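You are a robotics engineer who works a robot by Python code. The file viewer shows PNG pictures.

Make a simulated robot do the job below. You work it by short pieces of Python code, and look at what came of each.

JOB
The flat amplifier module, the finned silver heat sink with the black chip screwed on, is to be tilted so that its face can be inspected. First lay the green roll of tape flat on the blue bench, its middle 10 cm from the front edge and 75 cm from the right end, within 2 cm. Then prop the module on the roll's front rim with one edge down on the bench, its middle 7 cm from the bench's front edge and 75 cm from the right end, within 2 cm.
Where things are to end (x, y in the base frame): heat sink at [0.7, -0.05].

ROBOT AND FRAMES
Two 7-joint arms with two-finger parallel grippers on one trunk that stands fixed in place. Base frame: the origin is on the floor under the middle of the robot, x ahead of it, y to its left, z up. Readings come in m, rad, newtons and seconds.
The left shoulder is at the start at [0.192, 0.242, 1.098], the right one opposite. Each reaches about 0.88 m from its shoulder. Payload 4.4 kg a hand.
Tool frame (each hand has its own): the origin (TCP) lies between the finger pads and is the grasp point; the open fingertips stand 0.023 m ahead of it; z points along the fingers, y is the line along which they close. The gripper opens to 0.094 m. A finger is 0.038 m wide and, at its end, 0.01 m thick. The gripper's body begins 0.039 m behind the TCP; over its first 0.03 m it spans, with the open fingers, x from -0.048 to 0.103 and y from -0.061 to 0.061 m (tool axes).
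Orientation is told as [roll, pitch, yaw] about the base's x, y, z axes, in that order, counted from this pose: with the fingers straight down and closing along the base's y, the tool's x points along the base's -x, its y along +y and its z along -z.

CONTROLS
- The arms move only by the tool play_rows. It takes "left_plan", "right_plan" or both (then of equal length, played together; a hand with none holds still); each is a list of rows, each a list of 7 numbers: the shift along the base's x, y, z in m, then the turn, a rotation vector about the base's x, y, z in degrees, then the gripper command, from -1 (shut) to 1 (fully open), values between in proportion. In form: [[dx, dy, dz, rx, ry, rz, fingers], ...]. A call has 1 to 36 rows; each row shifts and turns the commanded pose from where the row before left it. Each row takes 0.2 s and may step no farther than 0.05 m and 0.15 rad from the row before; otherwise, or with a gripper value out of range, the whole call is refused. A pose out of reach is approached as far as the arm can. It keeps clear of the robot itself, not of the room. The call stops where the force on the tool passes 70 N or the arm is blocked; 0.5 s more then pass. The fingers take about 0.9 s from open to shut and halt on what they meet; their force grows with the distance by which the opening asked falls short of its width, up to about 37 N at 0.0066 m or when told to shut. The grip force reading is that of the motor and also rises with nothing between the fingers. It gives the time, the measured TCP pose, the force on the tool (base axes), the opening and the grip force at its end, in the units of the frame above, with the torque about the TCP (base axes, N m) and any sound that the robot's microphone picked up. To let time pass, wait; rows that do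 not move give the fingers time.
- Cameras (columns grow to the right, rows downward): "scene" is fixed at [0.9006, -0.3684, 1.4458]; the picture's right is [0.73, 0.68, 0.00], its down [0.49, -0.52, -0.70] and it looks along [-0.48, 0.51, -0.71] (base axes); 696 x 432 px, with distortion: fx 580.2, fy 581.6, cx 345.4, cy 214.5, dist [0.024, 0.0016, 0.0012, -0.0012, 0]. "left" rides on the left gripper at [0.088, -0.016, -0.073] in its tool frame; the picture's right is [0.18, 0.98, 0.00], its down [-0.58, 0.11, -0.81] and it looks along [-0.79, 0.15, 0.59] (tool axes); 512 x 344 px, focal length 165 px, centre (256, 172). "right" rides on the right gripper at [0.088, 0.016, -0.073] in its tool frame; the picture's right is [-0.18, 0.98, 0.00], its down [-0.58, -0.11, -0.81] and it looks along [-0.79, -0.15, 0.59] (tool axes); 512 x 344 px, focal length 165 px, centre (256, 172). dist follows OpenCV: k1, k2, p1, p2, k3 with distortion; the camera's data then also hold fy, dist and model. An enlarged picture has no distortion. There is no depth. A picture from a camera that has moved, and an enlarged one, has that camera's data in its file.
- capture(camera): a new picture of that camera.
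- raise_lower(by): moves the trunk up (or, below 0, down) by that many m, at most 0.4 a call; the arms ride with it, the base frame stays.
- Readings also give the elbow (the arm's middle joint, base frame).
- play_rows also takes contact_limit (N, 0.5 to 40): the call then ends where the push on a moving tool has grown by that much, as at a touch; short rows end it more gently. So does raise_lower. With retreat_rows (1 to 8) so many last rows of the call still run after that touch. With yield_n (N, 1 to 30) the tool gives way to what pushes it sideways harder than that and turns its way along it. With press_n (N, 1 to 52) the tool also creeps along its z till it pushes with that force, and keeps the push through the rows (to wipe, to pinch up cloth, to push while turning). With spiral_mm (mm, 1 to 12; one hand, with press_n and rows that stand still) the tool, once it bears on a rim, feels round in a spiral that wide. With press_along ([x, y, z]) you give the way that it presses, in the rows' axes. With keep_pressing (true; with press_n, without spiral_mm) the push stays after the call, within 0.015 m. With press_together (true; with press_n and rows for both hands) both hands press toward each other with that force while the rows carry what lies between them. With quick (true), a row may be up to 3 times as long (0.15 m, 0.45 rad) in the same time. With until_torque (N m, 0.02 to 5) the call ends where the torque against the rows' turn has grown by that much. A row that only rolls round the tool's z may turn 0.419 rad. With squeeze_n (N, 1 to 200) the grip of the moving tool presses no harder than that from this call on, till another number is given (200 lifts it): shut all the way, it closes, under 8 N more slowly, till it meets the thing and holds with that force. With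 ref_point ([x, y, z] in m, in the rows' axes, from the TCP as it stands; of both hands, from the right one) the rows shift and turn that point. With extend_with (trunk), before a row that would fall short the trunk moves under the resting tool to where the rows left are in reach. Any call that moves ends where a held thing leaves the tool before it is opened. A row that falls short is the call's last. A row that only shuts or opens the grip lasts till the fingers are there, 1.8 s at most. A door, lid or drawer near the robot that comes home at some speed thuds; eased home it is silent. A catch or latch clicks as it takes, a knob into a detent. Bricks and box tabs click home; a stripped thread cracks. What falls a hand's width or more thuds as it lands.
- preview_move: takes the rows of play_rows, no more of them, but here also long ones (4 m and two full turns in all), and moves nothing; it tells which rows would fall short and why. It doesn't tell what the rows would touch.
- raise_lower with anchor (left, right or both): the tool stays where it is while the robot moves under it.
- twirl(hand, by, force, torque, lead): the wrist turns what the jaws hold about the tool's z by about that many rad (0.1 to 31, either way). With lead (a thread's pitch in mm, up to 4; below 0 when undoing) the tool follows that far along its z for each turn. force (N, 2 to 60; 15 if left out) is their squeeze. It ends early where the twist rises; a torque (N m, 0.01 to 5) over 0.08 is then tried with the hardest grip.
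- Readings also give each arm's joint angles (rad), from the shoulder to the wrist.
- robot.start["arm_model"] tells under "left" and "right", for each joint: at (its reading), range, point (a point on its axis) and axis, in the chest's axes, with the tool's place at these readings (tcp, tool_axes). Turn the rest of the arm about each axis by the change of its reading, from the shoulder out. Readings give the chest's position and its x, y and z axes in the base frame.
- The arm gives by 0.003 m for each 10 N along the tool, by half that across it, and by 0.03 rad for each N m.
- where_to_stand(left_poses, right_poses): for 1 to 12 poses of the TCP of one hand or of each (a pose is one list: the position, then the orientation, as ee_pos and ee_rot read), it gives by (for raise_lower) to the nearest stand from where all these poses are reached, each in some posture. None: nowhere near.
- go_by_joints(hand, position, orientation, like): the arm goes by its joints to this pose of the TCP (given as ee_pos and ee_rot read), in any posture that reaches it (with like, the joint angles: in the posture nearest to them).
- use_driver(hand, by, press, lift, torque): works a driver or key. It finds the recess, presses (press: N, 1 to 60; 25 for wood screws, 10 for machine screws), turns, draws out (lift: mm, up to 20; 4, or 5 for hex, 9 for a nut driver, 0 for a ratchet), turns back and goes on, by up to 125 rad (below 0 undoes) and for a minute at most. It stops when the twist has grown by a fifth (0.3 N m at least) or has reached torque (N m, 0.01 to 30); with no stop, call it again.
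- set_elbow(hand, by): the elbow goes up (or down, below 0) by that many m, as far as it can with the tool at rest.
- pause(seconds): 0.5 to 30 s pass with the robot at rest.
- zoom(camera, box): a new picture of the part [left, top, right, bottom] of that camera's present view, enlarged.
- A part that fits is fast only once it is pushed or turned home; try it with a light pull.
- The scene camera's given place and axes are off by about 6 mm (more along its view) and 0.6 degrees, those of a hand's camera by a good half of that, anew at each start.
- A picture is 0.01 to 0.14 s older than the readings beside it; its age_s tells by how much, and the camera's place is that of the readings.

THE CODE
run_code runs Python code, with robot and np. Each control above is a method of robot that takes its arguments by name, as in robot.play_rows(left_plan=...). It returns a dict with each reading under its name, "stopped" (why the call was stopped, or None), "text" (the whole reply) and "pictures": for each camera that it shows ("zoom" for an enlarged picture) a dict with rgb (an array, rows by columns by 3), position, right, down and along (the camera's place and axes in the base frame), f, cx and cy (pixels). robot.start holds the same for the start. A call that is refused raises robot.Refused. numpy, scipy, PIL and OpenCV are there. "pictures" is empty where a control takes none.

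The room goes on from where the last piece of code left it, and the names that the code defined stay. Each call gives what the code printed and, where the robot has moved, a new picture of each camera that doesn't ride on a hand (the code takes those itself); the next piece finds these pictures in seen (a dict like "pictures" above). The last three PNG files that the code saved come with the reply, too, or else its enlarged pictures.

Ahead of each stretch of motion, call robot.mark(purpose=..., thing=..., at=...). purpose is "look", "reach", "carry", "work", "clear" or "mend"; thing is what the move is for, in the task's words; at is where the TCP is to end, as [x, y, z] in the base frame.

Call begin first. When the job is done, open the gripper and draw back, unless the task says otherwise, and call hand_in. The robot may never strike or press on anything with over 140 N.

Request:
begin()

```text
The code runs in /workdir/runs/start0.
time: 0.0
left_ee_pos: [0.5486, 0.3201, 1.0183]
left_ee_rot: [0.0, 0.0, 0.001]
left_contact_force: [-0.4, 0.0, -0.1]
left_ft_torque: [0.03, -0.01, 0.01]
left_finger_gap: 0.094
left_grip_force: 0.1
left_joint angles: [1.025, 1.431, -0.162, 2.232, 1.679, -1.908, 1.014]
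left_elbow: [0.3522, 0.5798, 1.0615]
right_ee_pos: [0.4909, -0.2057, 1.0133]
right_ee_rot: [-0.002, -0.002, 0.001]
right_contact_force: [-0.8, 0.9, -0.2]
right_ft_torque: [-0.02, 0.0, 0.02]
right_finger_gap: 0.0942
right_grip_force: 0.0
right_joint angles: [1.424, 1.297, -0.557, 2.456, 1.754, -1.85, 1.485]
right_elbow: [0.4332, -0.5346, 1.0746]
trunk travel left (down, up): [-0.115, 0.273]
chest position: [0.1535, 0.0002, 1.1079]
chest axes: [[0.8801, -0.0002, -0.4748], [0.0002, 1.0, 0.0], [0.4748, -0.0001, 0.8801]]
at 0 s; pictures: scene
```

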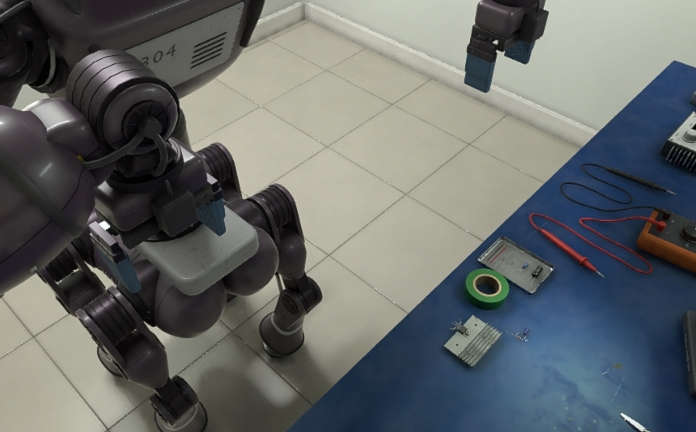

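```python
import numpy as np, cv2
from PIL import Image
print(robot.start.keys())
print(robot.start['text'])
for k,v in robot.start['pictures'].items():
    print(k,{a:b for a,b in v.items() if a!='rgb'})
print(robot.start['arm_model'])
z=robot.zoom(camera='scene',box=[420,230,580,390])
print(z['text'])
p=z['pictures']['zoom']; print({a:b for a,b in p.items() if a!='rgb'}, p['rgb'].shape)
Image.fromarray(p['rgb']).save('z1.png')
for c in ['left','right']:
    r=robot.capture(camera=c)
    p=r['pictures'][c]; print({a:b for a,b in p.items() if a!='rgb'})
    Image.fromarray(p['rgb']).resize((1024,688),Image.LANCZOS).save(c+'.png')
```

```text
dict_keys(['stopped', 'text', 'time', 'left_ee_pos', 'left_ee_rot', 'left_contact_force', 'left_ft_torque', 'left_finger_gap', 'left_grip_force', 'left_joint angles', 'left_elbow', 'right_ee_pos', 'right_ee_rot', 'right_contact_force', 'right_ft_torque', 'right_finger_gap', 'right_grip_force', 'right_joint angles', 'right_elbow', 'trunk travel left (down, up)', 'chest position', 'chest axes', 'pictures', 'arm_model'])
time: 0.0
left_ee_pos: [0.5486, 0.3201, 1.0183]
left_ee_rot: [0.0, 0.0, 0.001]
left_contact_force: [-0.4, 0.0, -0.1]
left_ft_torque: [0.03, -0.01, 0.01]
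left_finger_gap: 0.094
left_grip_force: 0.1
left_joint angles: [1.025, 1.431, -0.162, 2.232, 1.679, -1.908, 1.014]
left_elbow: [0.3522, 0.5798, 1.0615]
right_ee_pos: [0.4909, -0.2057, 1.0133]
right_ee_rot: [-0.002, -0.002, 0.001]
right_contact_force: [-0.8, 0.9, -0.2]
right_ft_torque: [-0.02, 0.0, 0.02]
right_finger_gap: 0.0942
right_grip_force: 0.0
right_joint angles: [1.424, 1.297, -0.557, 2.456, 1.754, -1.85, 1.485]
right_elbow: [0.4332, -0.5346, 1.0746]
trunk travel left (down, up): [-0.115, 0.273]
chest position: [0.1535, 0.0002, 1.1079]
chest axes: [[0.8801, -0.0002, -0.4748], [0.0002, 1.0, 0.0], [0.4748, -0.0001, 0.8801]]
scene {'position': array([ 0.9006, -0.3684,  1.4458]), 'right': array([0.7291, 0.6845, 0.    ]), 'down': array([ 0.487 , -0.5187, -0.7027]), 'along': array([-0.481 ,  0.5123, -0.7115]), 'f': 580.2, 'cx': 345.4, 'cy': 214.5, 'fy': 581.6, 'dist': array([ 0.024 ,  0.0016,  0.0012, -0.0012,  0.    ]), 'model': 'radial', 'age_s': 0.098}
right {'position': array([ 0.4042, -0.1902,  1.0867]), 'right': array([ 1.852e-01,  9.827e-01, -2.000e-04]), 'down': array([ 0.5824, -0.1096,  0.8056]), 'along': array([ 0.7916, -0.1492, -0.5925]), 'f': 165.4, 'cx': 256.0, 'cy': 172.0, 'age_s': 0.025}
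left {'position': array([0.4594, 0.3051, 1.0905]), 'right': array([-1.849e-01,  9.828e-01,  1.000e-04]), 'down': array([0.5817, 0.1093, 0.806 ]), 'along': array([ 0.7921,  0.1491, -0.5919]), 'f': 165.4, 'cx': 256.0, 'cy': 172.0, 'age_s': 0.029}
{'left': {'at': [1.02364, 1.43134, -0.16232, 2.23158, 1.67848, -1.90834, 1.01491], 'range': [[-1.15192, 2.96706], [-0.40143, 2.56563], [-2.56563, 2.56563], [0.03491, 2.51327], [-2.86234, 2.86234], [-2.00713, 2.00713], [-3.00197, 3.00197]], 'point': [[0.02, 0.1708, 0.0], [0.0387, 0.2417, 0.01], [0.0795, 0.3461, 0.0163], [0.1949, 0.5806, 0.0536], [0.2475, 0.5096, 0.1272], [0.3135, 0.3212, 0.2513], [0.3396, 0.3212, 0.2028]], 'axis': [[0.0, -0.9553, -0.2955], [0.5202, -0.2524, 0.8159], [-0.3633, -0.93, -0.056], [0.6787, -0.223, -0.6998], [-0.2809, 0.8015, -0.5279], [-0.7476, -0.5277, -0.4033], [-0.4748, 0.0001, 0.8801]], 'slides': [False, False, False, False, False, False, False], 'tcp': [0.3904, 0.3212, 0.1087], 'tool_axes': [[-0.8801, 0.0001, -0.4748], [0.0001, 1.0, 0.0], [0.4748, -0.0001, -0.8801]]}, 'right': {'at': [1.42489, 1.29695, -0.55693, 2.4555, 1.75353, -1.85057, 1.48597], 'range': [[-1.15192, 2.96706], [-0.40143, 2.56563], [-2.56563, 2.56563], [0.03491, 2.51327], [-2.86234, 2.86234], [-2.00713, 2.00713], [-3.00197, 3.00197]], 'point': [[0.02, -0.1708, 0.0], [0.0416, -0.2393, 0.0178], [0.1019, -0.332, 0.0372], [0.2605, -0.5324, 0.1033], [0.2786, -0.4308, 0.154], [0.2647, -0.2057, 0.2202], [0.2908, -0.2057, 0.1718]], 'axis': [[0.0, -0.9553, 0.2955], [-0.1455, -0.2924, -0.9452], [0.5371, -0.8256, 0.1727], [-0.6284, -0.2551, 0.7348], [-0.0592, 0.9576, 0.2818], [0.8769, -0.085, 0.4731], [0.4748, 0.0, -0.8801]], 'slides': [False, False, False, False, False, False, False], 'tcp': [0.3416, -0.2057, 0.0777], 'tool_axes': [[-0.8801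, 0.0003, -0.4748], [0.0002, 1.0, 0.0002], [0.4748, 0.0, -0.8801]]}}
2.73 times; it has an f, cx and cy of its own
{'position': array([ 0.9006, -0.3684,  1.4458]), 'right': array([0.7291, 0.6845, 0.    ]), 'down': array([ 0.487 , -0.5187, -0.7027]), 'along': array([-0.481 ,  0.5123, -0.7115]), 'f': 1583.0, 'cx': -72.9, 'cy': -41.9, 'age_s': 0.098} (434, 696, 3)
{'position': array([0.4594, 0.3051, 1.0905]), 'right': array([-1.849e-01,  9.828e-01,  1.000e-04]), 'down': array([0.5817, 0.1093, 0.806 ]), 'along': array([ 0.7921,  0.1491, -0.5919]), 'f': 165.4, 'cx': 256.0, 'cy': 172.0, 'age_s': 0.029}
{'position': array([ 0.4042, -0.1902,  1.0867]), 'right': array([ 1.852e-01,  9.827e-01, -2.000e-04]), 'down': array([ 0.5824, -0.1096,  0.8056]), 'along': array([ 0.7916, -0.1492, -0.5925]), 'f': 165.4, 'cx': 256.0, 'cy': 172.0, 'age_s': 0.025}
at 0 s; pictures: z1.png, left.png, right.png
```

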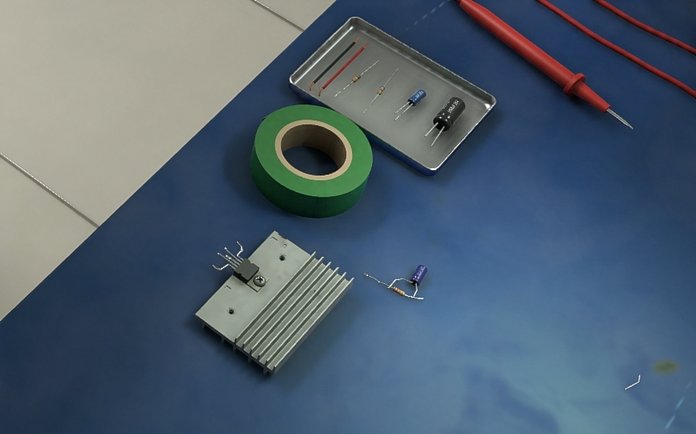

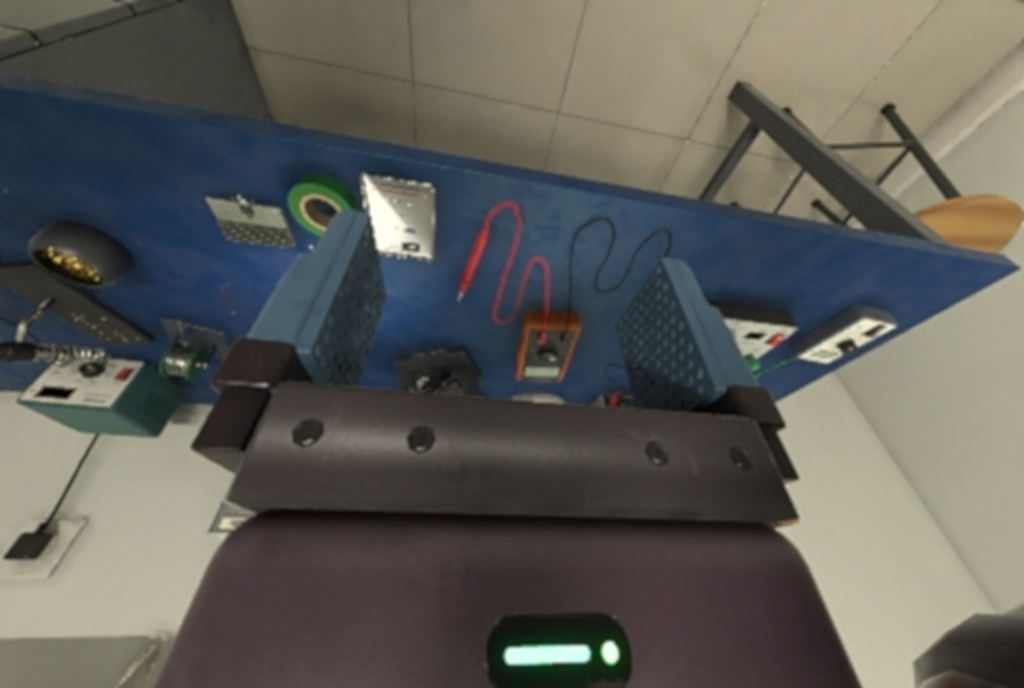

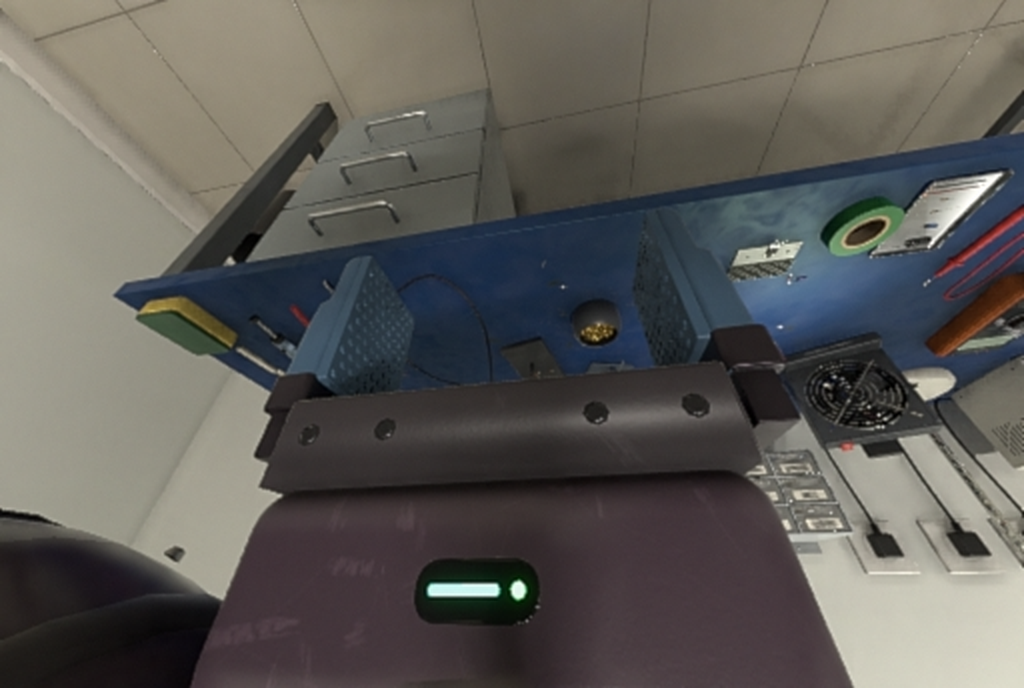

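```python
P={}
def zm(name,cam,box,scale=1.5):
    z=robot.zoom(camera=cam,box=box); p=z['pictures']['zoom']; P[name]=p
    im=Image.fromarray(p['rgb']); 
    im.save(name+'_raw.png')
    if scale!=1: im=im.resize((int(im.width*scale),int(im.height*scale)),Image.LANCZOS)
    im.save(name+'.png')
    print(name,z['text'],p['rgb'].shape,p['f'],p['cx'],p['cy'])
    return p
def zm(name,cam,box,scale=2):
    z=robot.zoom(camera=cam,box=box); p=z['pictures']['zoom']; P[name]=p
    im=Image.fromarray(p['rgb']); 
    if scale!=1: im=im.resize((int(im.width*scale),int(im.height*scale)),Image.LANCZOS)
    im.save(name+'.png')
    print(name,z['text'],p['rgb'].shape,p['f'],p['cx'],p['cy'])
    return p
zm('s_hs','scene',[425,305,535,375])
zm('l_hs','left',[95,75,185,135])
zm('r_hs','right',[360,90,460,155])
```

```text
s_hs 6.23 times; it has an f, cx and cy of its own (434, 696, 3) 3615.4 -489.1 -560.6
l_hs 5.69 times; it has an f, cx and cy of its own (344, 512, 3) 940.7 915.9 553.2
r_hs 5.12 times; it has an f, cx and cy of its own (344, 512, 3) 846.7 -532.5 425.4
at 0 s; pictures: s_hs.png, l_hs.png, r_hs.png
```

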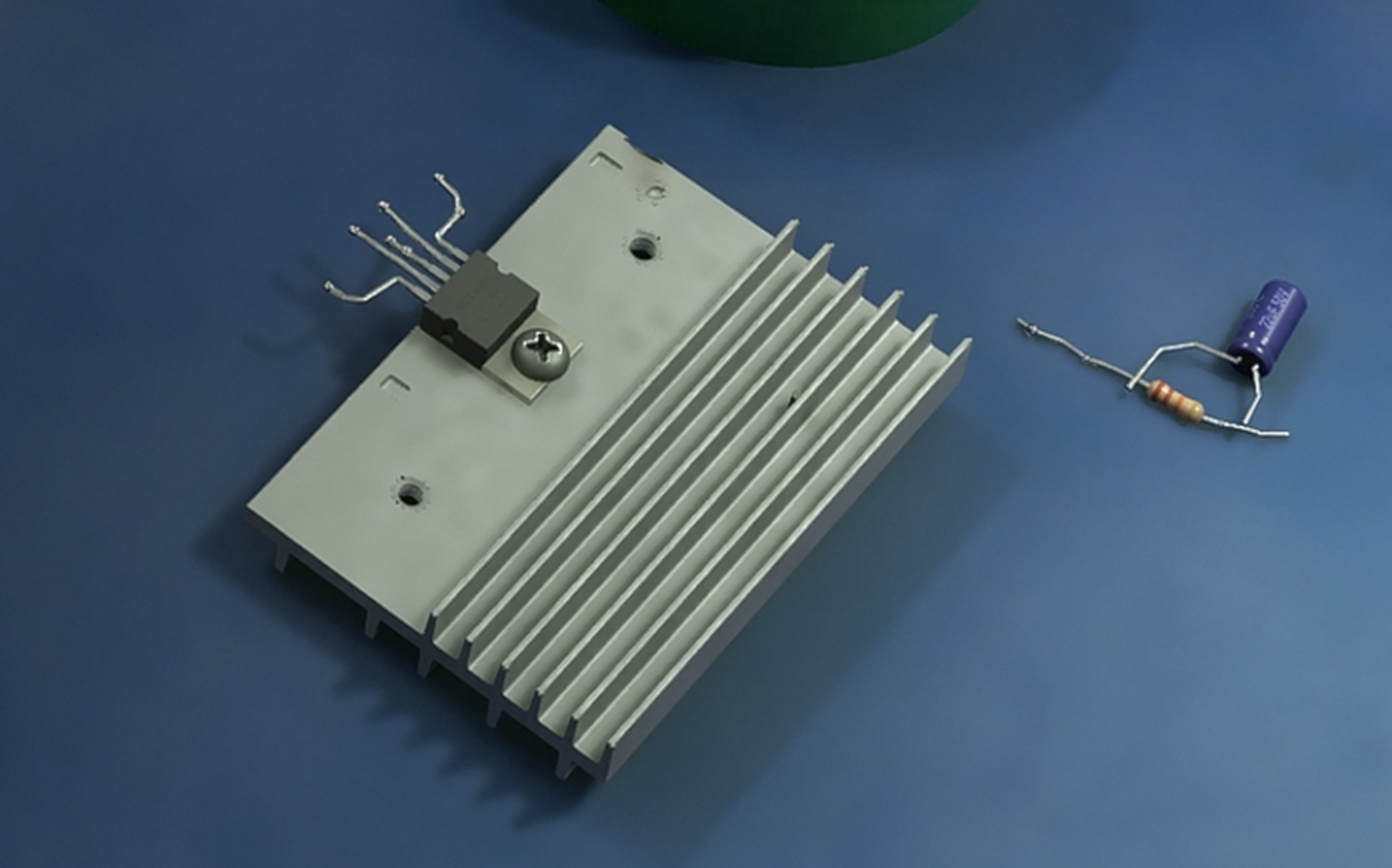

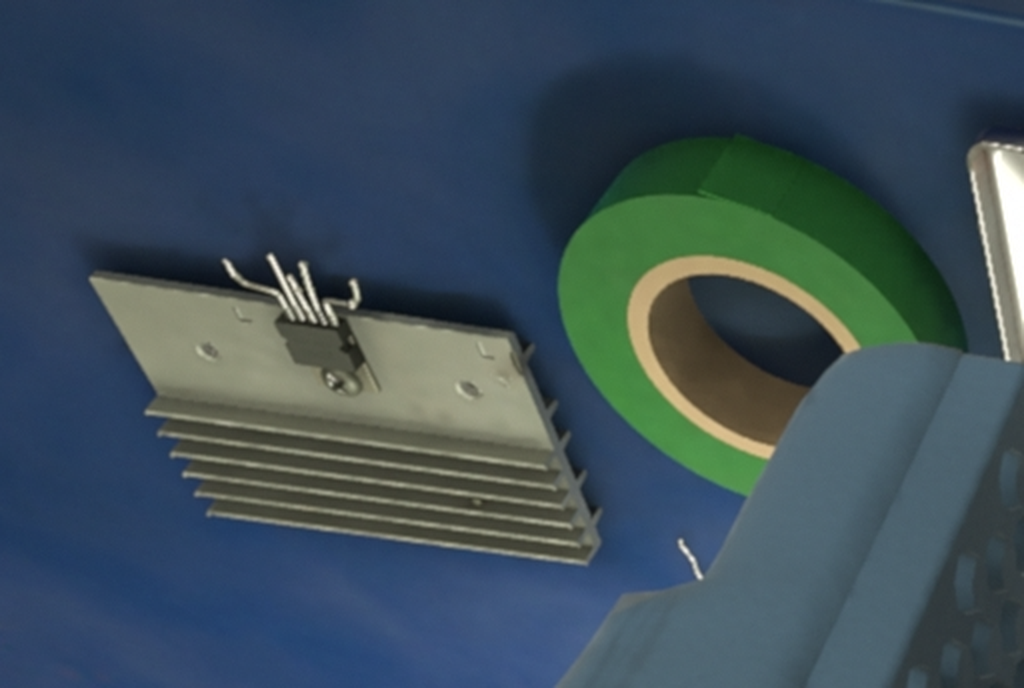

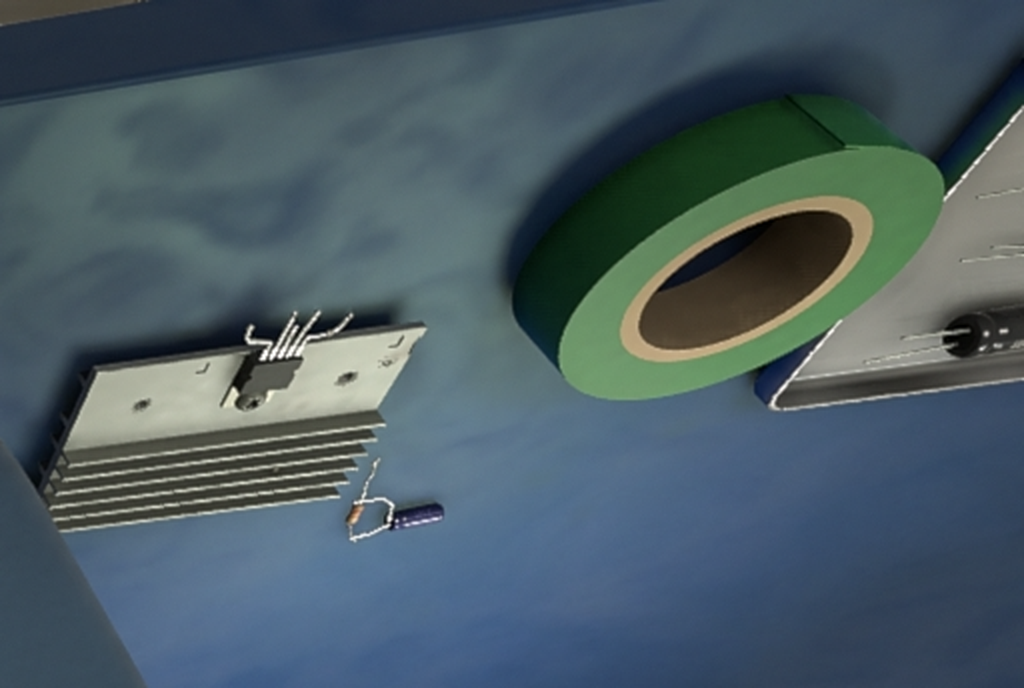

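```python
def ray(p,u,v,s=2):
    u=(u+0.5)/s-0.5; v=(v+0.5)/s-0.5
    x=(u-p['cx'])/p['f']; y=(v-p['cy'])/p.get('fy',p['f'])
    if 'dist' in p and p['dist'] is not None:
        K=np.array([[p['f'],0,p['cx']],[0,p.get('fy',p['f']),p['cy']],[0,0,1]])
        x,y=cv2.undistortPoints(np.array([[[u,v]]],float),K,np.array(p['dist']))[0,0]
    d=np.array(p['along'])+x*np.array(p['right'])+y*np.array(p['down'])
    return np.array(p['position']),d/np.linalg.norm(d)
def tri(rs):
    A=np.zeros((3,3));b=np.zeros(3)
    for o,d in rs:
        M=np.eye(3)-np.outer(d,d);A+=M;b+=M@o
    X=np.linalg.solve(A,b)
    return X,[np.linalg.norm(np.cross(X-o,d)) for o,d in rs]
def onz(p,u,v,z,s=2):
    o,d=ray(p,u,v,s); return o+d*(z-o[2])/d[2]
def proj(p,X,s=2):
    X=np.asarray(X)-p['position']; zz=X@p['along']
    u=p['f']*(X@p['right'])/zz+p['cx']; v=p.get('fy',p['f'])*(X@p['down'])/zz+p['cy']
    return np.stack([(u+0.5)*s-0.5,(v+0.5)*s-0.5],-1)
np.set_printoptions(precision=4,suppress=True)
F={'nl':[(609,125),(511,336),(427,326)],'nr':[(247,506),(90,276),(96,371)],'hl':[(642,247),(468,390),(347,378)],'hr':[(410,490),(207,351),(142,405)],
'fl':[(970,339),(587,563),(338,497)],'fr':[(611,743),(207,515),(62,530)],'screw':[(541,346),(337,384),(253,404)]}
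for k,v in F.items():
    rs=[ray(P[n],*uv) for n,uv in zip(['s_hs','l_hs','r_hs'],v)]
    X,e=tri(rs); print(k,X,np.array(e), tri(rs[1:])[0])
zm('s_roll','scene',[440,255,540,320])
zm('r_corner','right',[40,120,130,180])
zm('l_corner','left',[422,100,512,160])
```

```text
nl [0.7037 0.0992 0.7628] [0.0034 0.0026 0.0014] [0.7013 0.0976 0.7637]
nr [0.7034 0.0295 0.764 ] [0.0041 0.0029 0.0024] [0.7008 0.0278 0.7649]
hl [0.7161 0.0875 0.7637] [0.0032 0.0024 0.0019] [0.7138 0.0861 0.7646]
hr [0.7155 0.0432 0.7645] [0.0037 0.0027 0.0022] [0.713  0.0417 0.7654]
fl [0.7511 0.0989 0.7683] [0.0028 0.0019 0.0018] [0.7494 0.0976 0.7686]
fr [0.7494 0.0314 0.7705] [0.0034 0.0033 0.0037] [0.7449 0.0313 0.7736]
screw [0.7164 0.0663 0.7677] [0.0034 0.0025 0.0018] [0.7141 0.0647 0.7684]
s_roll 6.70 times; it has an f, cx and cy of its own (434, 696, 3) 3885.5 -618.9 -269.4
r_corner 5.69 times; it has an f, cx and cy of its own (344, 512, 3) 940.7 1228.8 297.2
l_corner 5.69 times; it has an f, cx and cy of its own (344, 512, 3) 940.7 -944.4 410.9
at 0 s; pictures: s_roll.png, r_corner.png, l_corner.png
```

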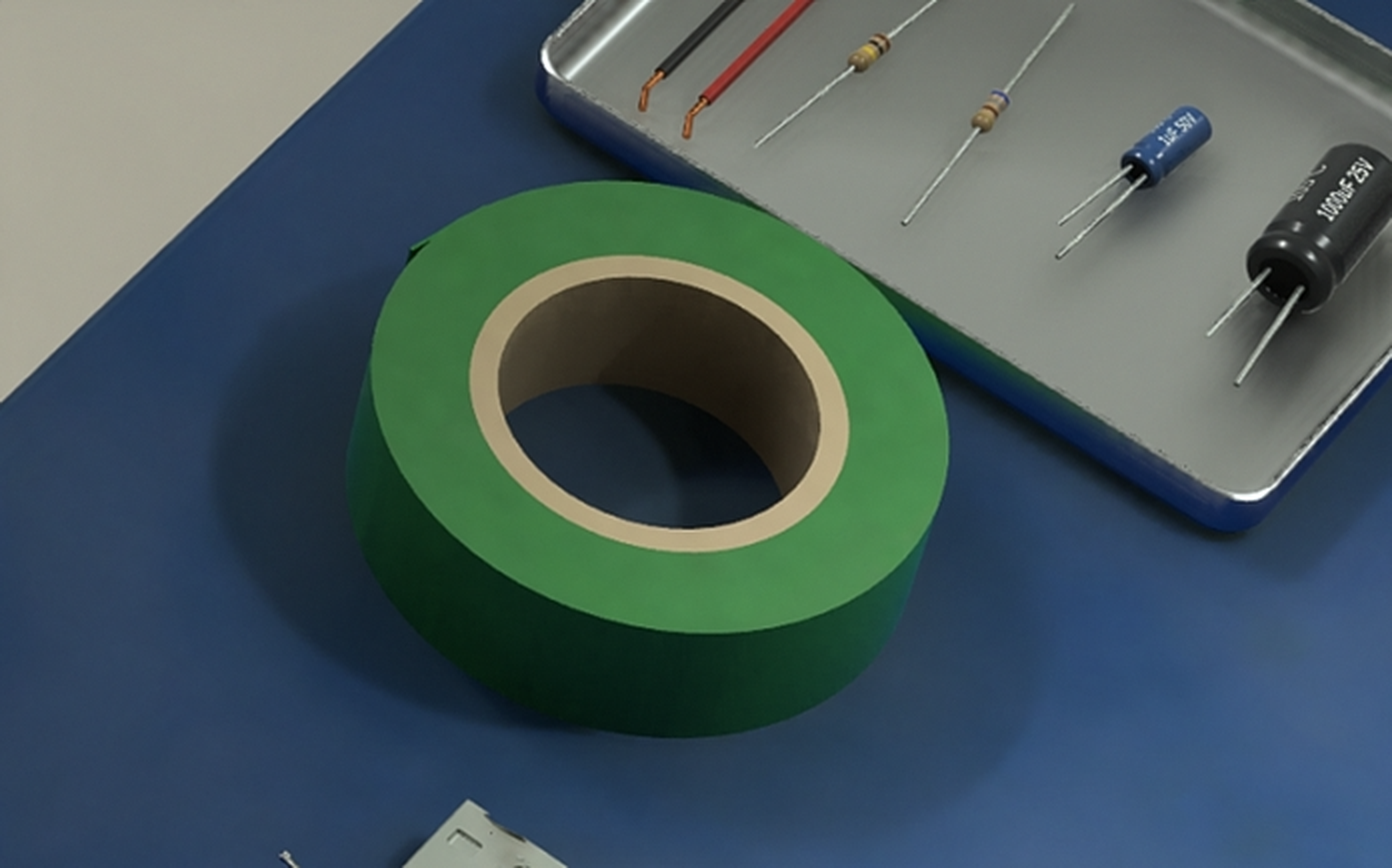

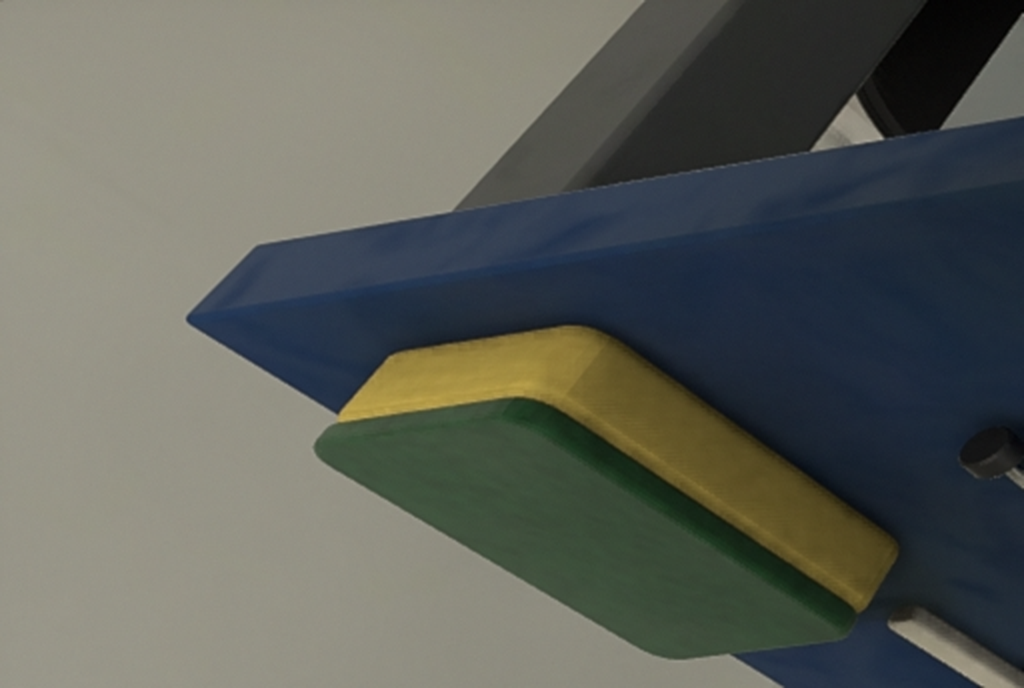

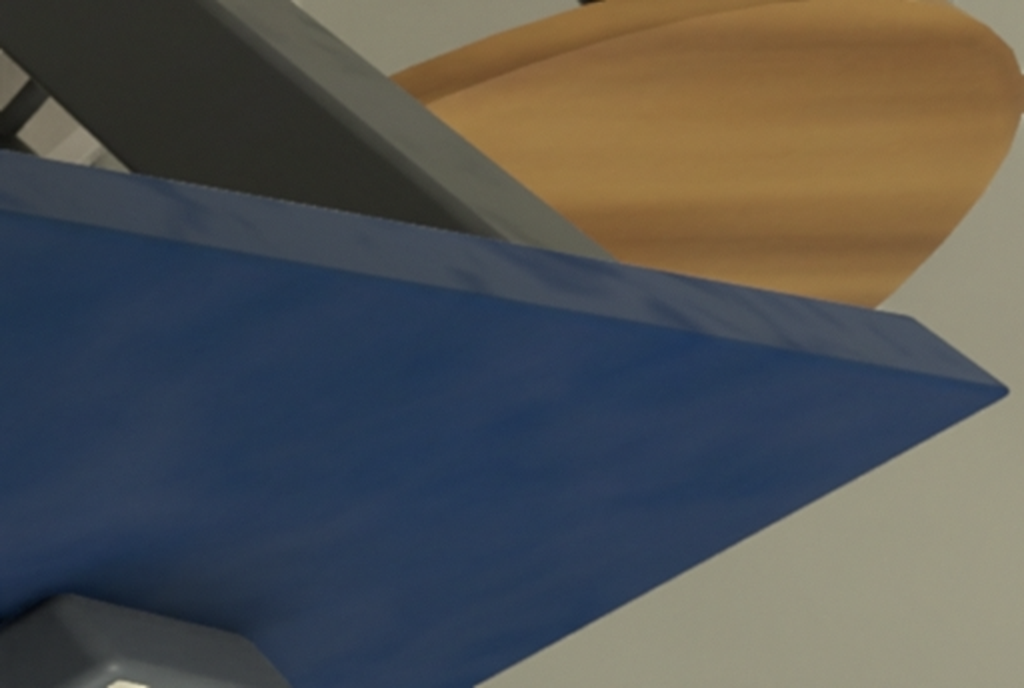

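```python
for zb in [0.755,0.76]:
    print('zb',zb)
    print('right corner',onz(P['r_corner'],186,319,zb), onz(P['r_corner'],337,412,zb), onz(P['r_corner'],780,686,zb),onz(P['r_corner'],1020,182,zb))
    print('left corner',onz(P['l_corner'],1009,391,zb), onz(P['l_corner'],478,686,zb),onz(P['l_corner'],0,210,zb))
    print('edge scene',onz(P['s_roll'],0,402,zb),onz(P['s_roll'],420,0,zb))
    print('edge r',onz(P['r_hs'],0,103,zb),onz(P['r_hs'],640,0,zb))
    print('edge l',onz(P['l_hs'],890,0,zb),onz(P['l_hs'],1023,23,zb))
    sp=robot.start['pictures']['scene']
    print('scene', onz(sp,289,431,zb,1), onz(sp,675,61,zb,1))
# roll: ellipse fits
def circ(pts):
    A=np.c_[2*pts[:,0],2*pts[:,1],np.ones(len(pts))]; b=(pts[:,:2]**2).sum(1)
    s=np.linalg.lstsq(A,b,rcond=None)[0]; r=np.sqrt(s[2]+s[0]**2+s[1]**2)
    return s[:2],r,np.std(np.hypot(pts[:,0]-s[0],pts[:,1]-s[1]))
so=[(372,370),(610,181),(948,440),(710,633),(430,240),(860,268),(880,575),(470,548)]
lo=[(559,285),(670,195),(800,232),(900,322),(600,398),(740,491),(590,218)]
ro=[(559,355),(620,400),(943,185),(880,146),(700,202),(800,348),(600,282)]
for z in [0.772,0.776,0.779,0.782]:
    print(z,[circ(np.array([onz(P[n],*uv,z) for uv in pts])) for n,pts in [('s_roll',so),('l_hs',lo),('r_hs',ro)]])
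sb=[(347,480),(680,738),(500,690),(400,600),(800,712),(880,635)]
for z in [0.755,0.757,0.76]:
    print(z,circ(np.array([onz(P['s_roll'],*uv,z) for uv in sb])))
zm('s_tgt','scene',[290,332,450,432])
zm('r_tgt','right',[250,95,380,180])
zm('l_tgt','left',[10,55,160,160])
```

```text
zb 0.755
right corner [ 0.6295 -0.8065  0.755 ] [ 0.6645 -0.8067  0.755 ] [ 0.7966 -0.8083  0.755 ] [ 0.6294 -0.5681  0.755 ]
left corner [0.621  1.0126 0.755 ] [0.7264 1.0158 0.755 ] [0.6233 0.7372 0.755 ]
edge scene [0.6352 0.116  0.755 ] [0.6355 0.1972 0.755 ]
edge r [ 0.6317 -0.0094  0.755 ] [0.632  0.1074 0.755 ]
edge l [0.6301 0.1769 0.755 ] [0.6298 0.1982 0.755 ]
scene [ 0.6368 -0.1878  0.755 ] [0.6419 0.9876 0.755 ]
zb 0.76
right corner [ 0.6261 -0.7972  0.76  ] [ 0.6605 -0.7974  0.76  ] [ 0.7907 -0.799   0.76  ] [ 0.626  -0.5624  0.76  ]
left corner [0.6186 1.0021 0.76  ] [0.7224 1.0052 0.76  ] [0.6208 0.7307 0.76  ]
edge scene [0.6372 0.1125 0.76  ] [0.6374 0.1931 0.76  ]
edge r [ 0.6283 -0.0122  0.76  ] [0.6286 0.1029 0.76  ]
edge l [0.6276 0.1788 0.76  ] [0.6273 0.1998 0.76  ]
scene [ 0.6387 -0.1891  0.76  ] [0.6438 0.9778 0.76  ]
0.772 [(array([0.6939, 0.1534]), np.float64(0.030916499552030408), np.float64(0.00020081159208718265)), (array([0.6933, 0.1448]), np.float64(0.031997649435822326), np.float64(0.00042533346116081663)), (array([0.6935, 0.1514]), np.float64(0.03153235506561518), np.float64(0.00035035587320362155))]
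0.776 [(array([0.6951, 0.1503]), np.float64(0.030732964381046782), np.float64(0.00019961947815375365)), (array([0.6903, 0.1468]), np.float64(0.03159579512579185), np.float64(0.0004199917536423053)), (array([0.6899, 0.1471]), np.float64(0.031131562500435795), np.float64(0.0003459026685871386))]
0.779 [(array([0.696, 0.148]), np.float64(0.03059531300280667), np.float64(0.00019872539270366407)), (array([0.6881, 0.1483]), np.float64(0.03129440439327784), np.float64(0.0004159854730034134)), (array([0.6871, 0.1438]), np.float64(0.030830968076554086), np.float64(0.0003425627651247328))]
0.782 [(array([0.6969, 0.1457]), np.float64(0.030457661624572828), np.float64(0.0001978313072536081)), (array([0.6859, 0.1498]), np.float64(0.03099301366075358), np.float64(0.0004119791923645747)), (array([0.6844, 0.1406]), np.float64(0.030530373652663537), np.float64(0.00033922286166236236))]
0.755 (array([0.6946, 0.1514]), np.float64(0.030208857478437903), np.float64(0.00038192159630635273))
0.757 (array([0.6952, 0.1499]), np.float64(0.030121396976188857), np.float64(0.0003808158592006642))
0.76 (array([0.6961, 0.1476]), np.float64(0.02999020622280478), np.float64(0.00037915725354211317))
s_tgt 4.36 times; it has an f, cx and cy of its own (434, 696, 3) 2528.4 240.5 -508.5
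r_tgt 3.94 times; it has an f, cx and cy of its own (344, 512, 3) 651.3 23.6 307.9
l_tgt 3.28 times; it has an f, cx and cy of its own (344, 512, 3) 541.8 816.2 383.3
at 0 s; pictures: s_tgt.png, r_tgt.png, l_tgt.png
```

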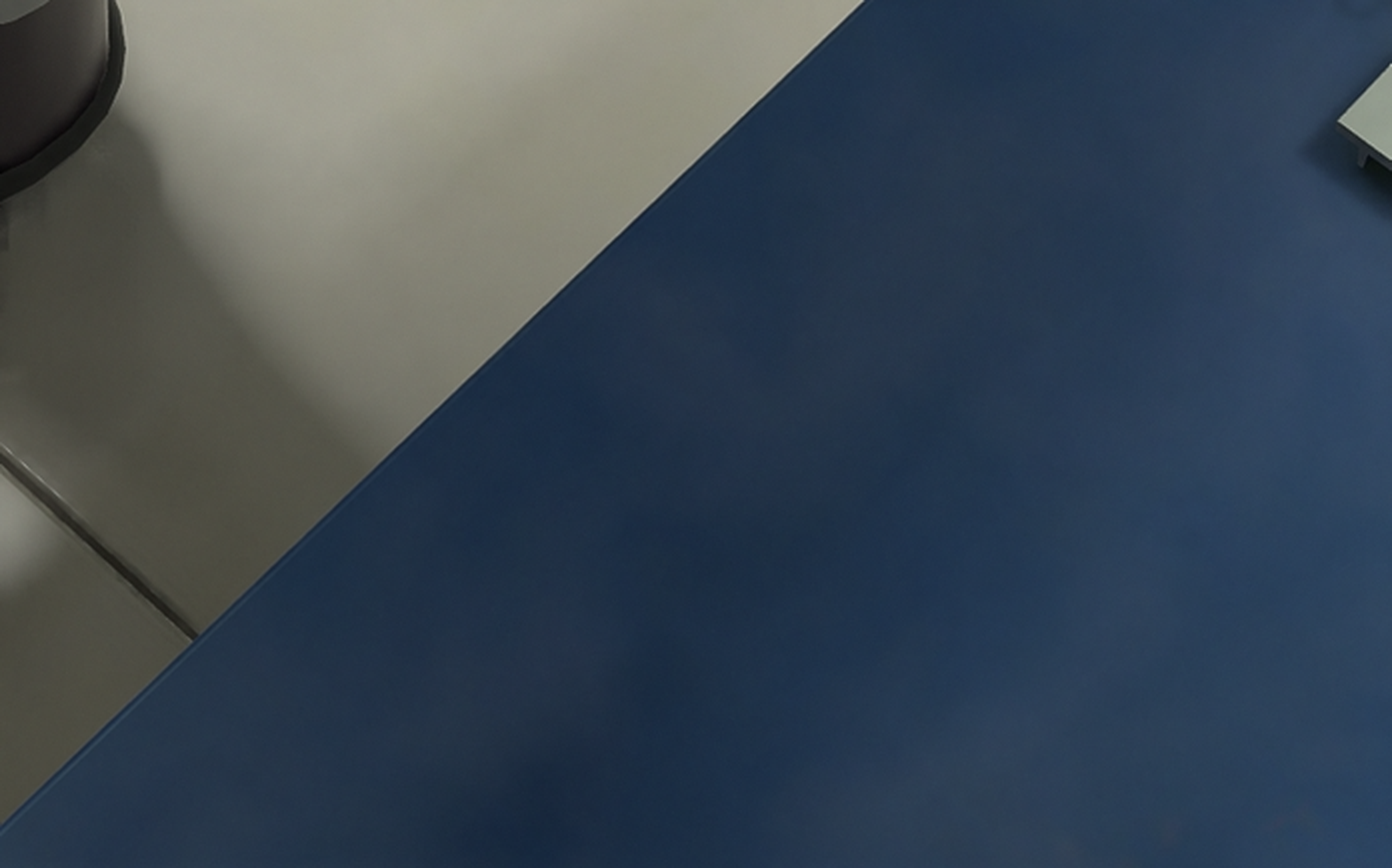

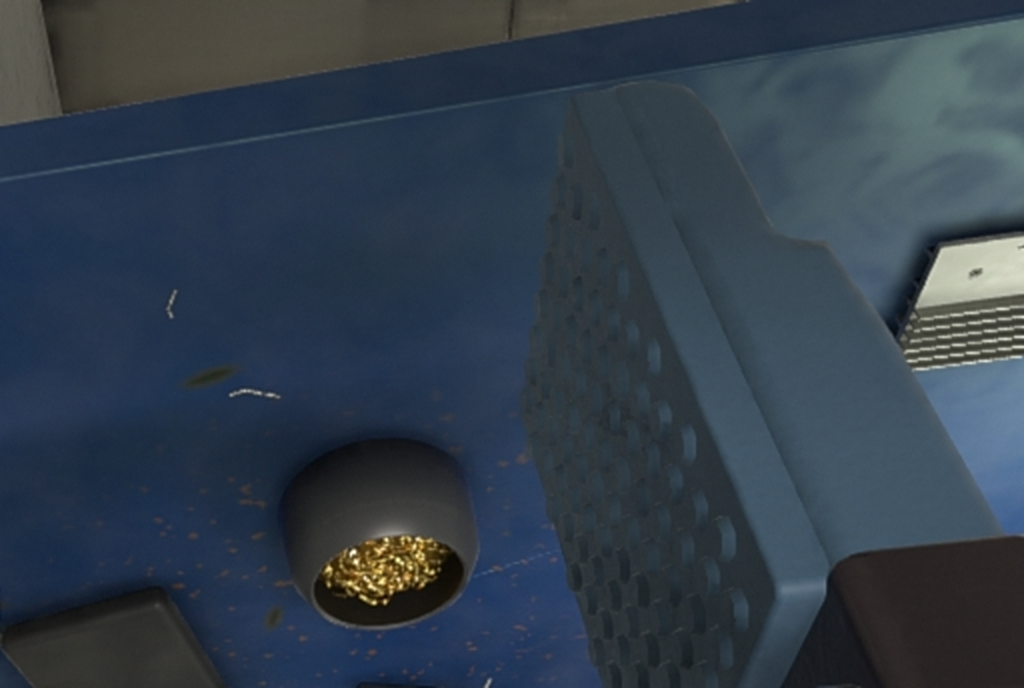

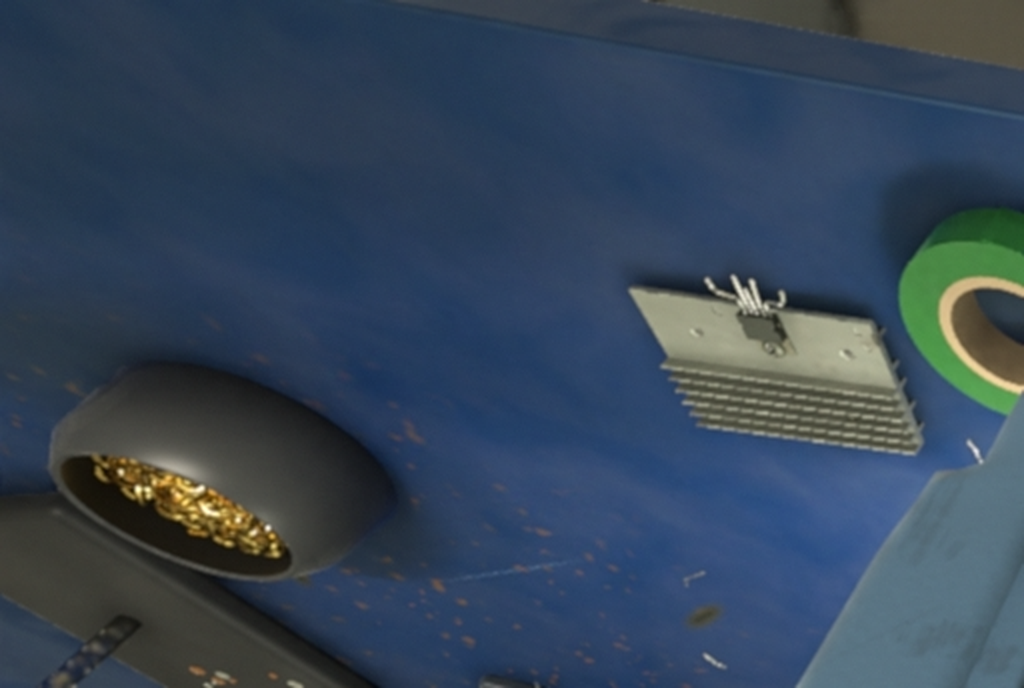

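```python
def ony(p,u,v,y,s=2):
    o,d=ray(p,u,v,s); return o+d*(y-o[1])/d[1]
c0=onz(P['s_hs'],247,506,0.764); print(c0, onz(P['s_hs'],609,125,0.764))
for n,uv in dict(pb=(248,520),f1=(279,571),f2=(370,637),f3=(422,676),f4=(491,725),f5=(561,778),prb=(606,783),t6=(611,743),t1=(433,615),t1b=(426,636)).items():
    print(n,(ony(P['s_hs'],*uv,c0[1])-c0)*1000)
print('tray rim',[onz(P['s_roll'],*uv,0.766) for uv in [(552,78),(900,290),(1230,497)]], 'roll in the same camera: (0.695,0.150)')
print('cleaner', tri([ray(P['r_tgt'],388,580),ray(P['l_tgt'],175,515)]))
print([onz(P['r_tgt'],*uv,0.778) for uv in [(282,520),(480,530),(385,440)]])
from scipy.spatial.transform import Rotation as Rot, Slerp
from scipy.interpolate import PchipInterpolator, CubicSpline
R0=np.diag([-1.,1,-1])
def Rof(rpy): return Rot.from_euler('xyz',rpy)
def g_of(gap): return float(np.clip(gap/0.094*2-1,-1,1))
def bez(ctrl,t):
    c=[np.asarray(x,float) for x in ctrl]
    while len(c)>1: c=[(1-t)*a+t*b for a,b in zip(c[:-1],c[1:])]
    return c[0]
def ease(t): 
    t=np.clip(t,0,1); return t*t*(3-2*t)
def mkrows(ctrl,r0,r1,g0,g1,n,rwin=(0,1),gwin=(0,1)):
    sl=Slerp([0,1],Rot.concatenate([Rof(r0),Rof(r1)]))
    rows=[];pp=np.asarray(ctrl[0],float);Rp=Rof(r0)
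    for i in range(1,n+1):
        t=i/n; p=bez(ctrl,ease(t)); R=sl(ease((t-rwin[0])/(rwin[1]-rwin[0])))
        g=g0+(g1-g0)*float(np.clip((t-gwin[0])/(gwin[1]-gwin[0]),0,1))
        rows.append([*map(float,p-pp),*map(float,(R*Rp.inv()).as_rotvec(degrees=True)),g]); pp=p;Rp=R
    a=np.array(rows); print('max step',np.linalg.norm(a[:,:3],axis=1).max(),np.radians(np.linalg.norm(a[:,3:6],axis=1).max()))
    return rows
st=robot.start
p0=np.array(st['left_ee_pos'])
rows=mkrows([p0,[0.62,0.23,1.0],[0.691,0.147,0.94],[0.691,0.147,0.85]],st['left_ee_rot'],[0,0,-np.pi/2],1,1,17)
print(robot.preview_move(left_plan=rows+[[0,0,-0.066,0,0,0,1],[0,0,0.05,0,0,0,1],[0.046,-0.197,0,0,0,0,1],[0,0,-0.05,0,0,0,1],[0,0,0.06,0,0,0,1],[-0.01,0.114,0,0,0,90,1],[0,0,-0.062,0,0,0,1],[0,0,0.05,0,0,0,1],[-0.045,-0.114,0,0,-30,0,1],[0,0,-0.042,0,0,0,1]])['text'])
```

```text
[0.7062 0.0327 0.764 ] [0.7064 0.101  0.764 ]
pb [ 0.4735  0.     -2.2832]
f1 [ 5.3586  0.     -7.1527]
f2 [17.419   0.     -6.9569]
f3 [24.2662  0.     -7.0665]
f4 [33.1833  0.     -6.7422]
f5 [42.2258  0.     -6.974 ]
prb [47.0743  0.     -2.233 ]
t6 [46.3449  0.      5.0366]
t1 [23.7267  0.      4.6521]
t1b [23.561   0.      0.2463]
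tray rim [array([0.6574, 0.1887, 0.766 ]), array([0.703 , 0.1894, 0.766 ]), array([0.7447, 0.1893, 0.766 ])] roll in the same camera: (0.695,0.150)
cleaner (array([ 0.793 , -0.1384,  0.7998]), [np.float64(0.002691486874435036), np.float64(0.002691486874434856)])
[array([ 0.7743, -0.1733,  0.778 ]), array([ 0.7934, -0.1022,  0.778 ]), array([ 0.7389, -0.1374,  0.778 ])]
max step 0.02751294034559871 0.13852794819910264
every row is in reach
at 0 s; pictures: scene
```

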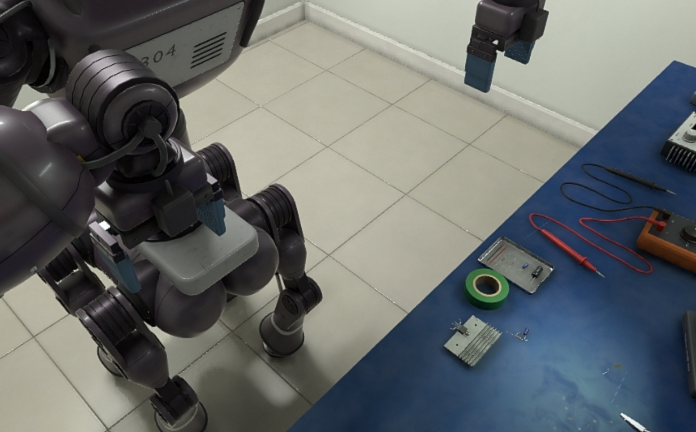

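```python
robot.mark(purpose='reach',thing='green roll of tape',at=[0.691,0.147,0.784])
rows=mkrows([p0,[0.62,0.23,1.0],[0.691,0.147,0.94],[0.691,0.147,0.84]],st['left_ee_rot'],[0,0,-np.pi/2],1,g_of(0.086),17)
r=robot.play_rows(left_plan=rows); print(r['text'])
S={'start':st,'preroll':r}
c=robot.capture(camera='left'); P['l1']=c['pictures']['left']
Image.fromarray(P['l1']['rgb']).resize((1024,688),Image.LANCZOS).save('l1.png')
print(proj(P['l1'],[[0.691,0.147,0.776],[0.727,0.064,0.764]],1))
```

```text
max step 0.027729634590142313 0.13852794819910264
time: 4.0
left_ee_pos: [0.692, 0.1477, 0.8386]
left_ee_rot: [-0.004, 0.001, -1.568]
left_contact_force: [-0.2, 0.3, -0.4]
left_ft_torque: [0.02, 0.03, 0.02]
left_finger_gap: 0.0851
left_grip_force: 0.1
left_joint angles: [1.482, 0.948, -0.991, 1.749, 1.29, -1.609, -0.492]
left_elbow: [0.5, 0.4366, 0.9958]
right_ee_pos: [0.491, -0.2057, 1.0133]
right_ee_rot: [-0.002, -0.002, 0.001]
right_contact_force: [-1.6, 0.1, 0.4]
right_ft_torque: [0.0, -0.01, 0.0]
right_finger_gap: 0.0942
right_grip_force: 0.0
right_joint angles: [1.426, 1.299, -0.555, 2.456, 1.756, -1.852, 1.487]
right_elbow: [0.4332, -0.5324, 1.0756]
left joints allow a turn about the tool's z of: [2.443, -3.665]
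trunk travel left (down, up): [-0.115, 0.273]
chest position: [0.1539, 0.0002, 1.1076]
chest axes: [[0.8795, 0.0, -0.4759], [0.0, 1.0, 0.0], [0.4759, 0.0, 0.8795]]
[[256.4889 112.5496]
 [270.5721 163.2078]]
at 4 s; pictures: scene, l1.png
```

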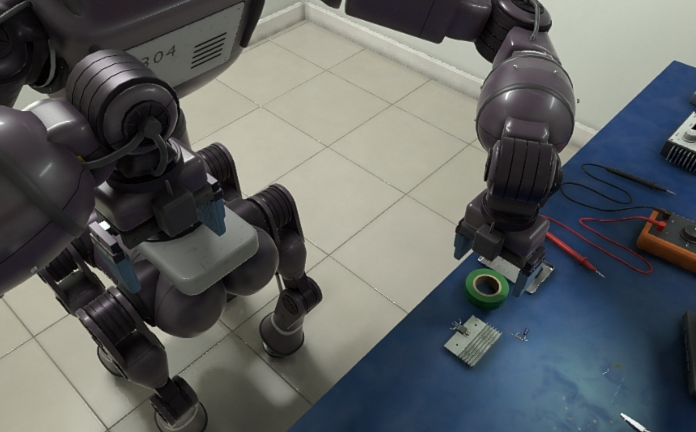

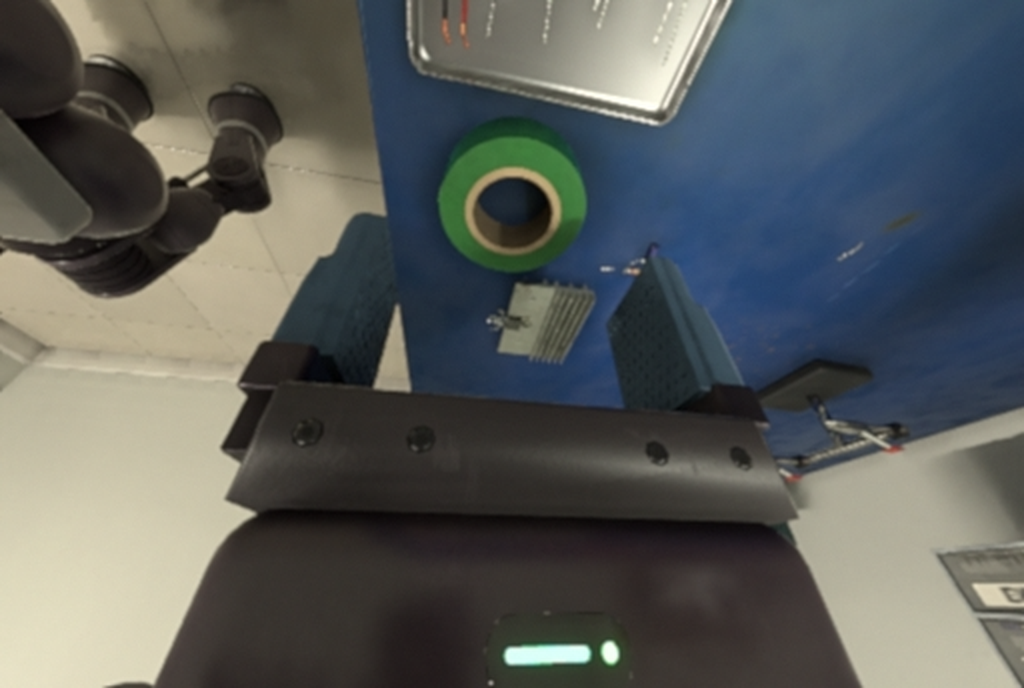

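```python
zm('l1_roll','left',[190,52,325,142])
zm('l1_hs','left',[230,132,316,189])
zm('s1_hand','scene',[440,210,570,315])
```

```text
l1_roll 3.79 times; it has an f, cx and cy of its own (344, 512, 3) 627.1 250.3 456.4
l1_hs 5.95 times; it has an f, cx and cy of its own (344, 512, 3) 984.5 154.8 240.5
s1_hand 4.15 times; it has an f, cx and cy of its own (434, 696, 3) 2405.6 -312.7 19.0
at 4 s; pictures: l1_roll.png, l1_hs.png, s1_hand.png
```

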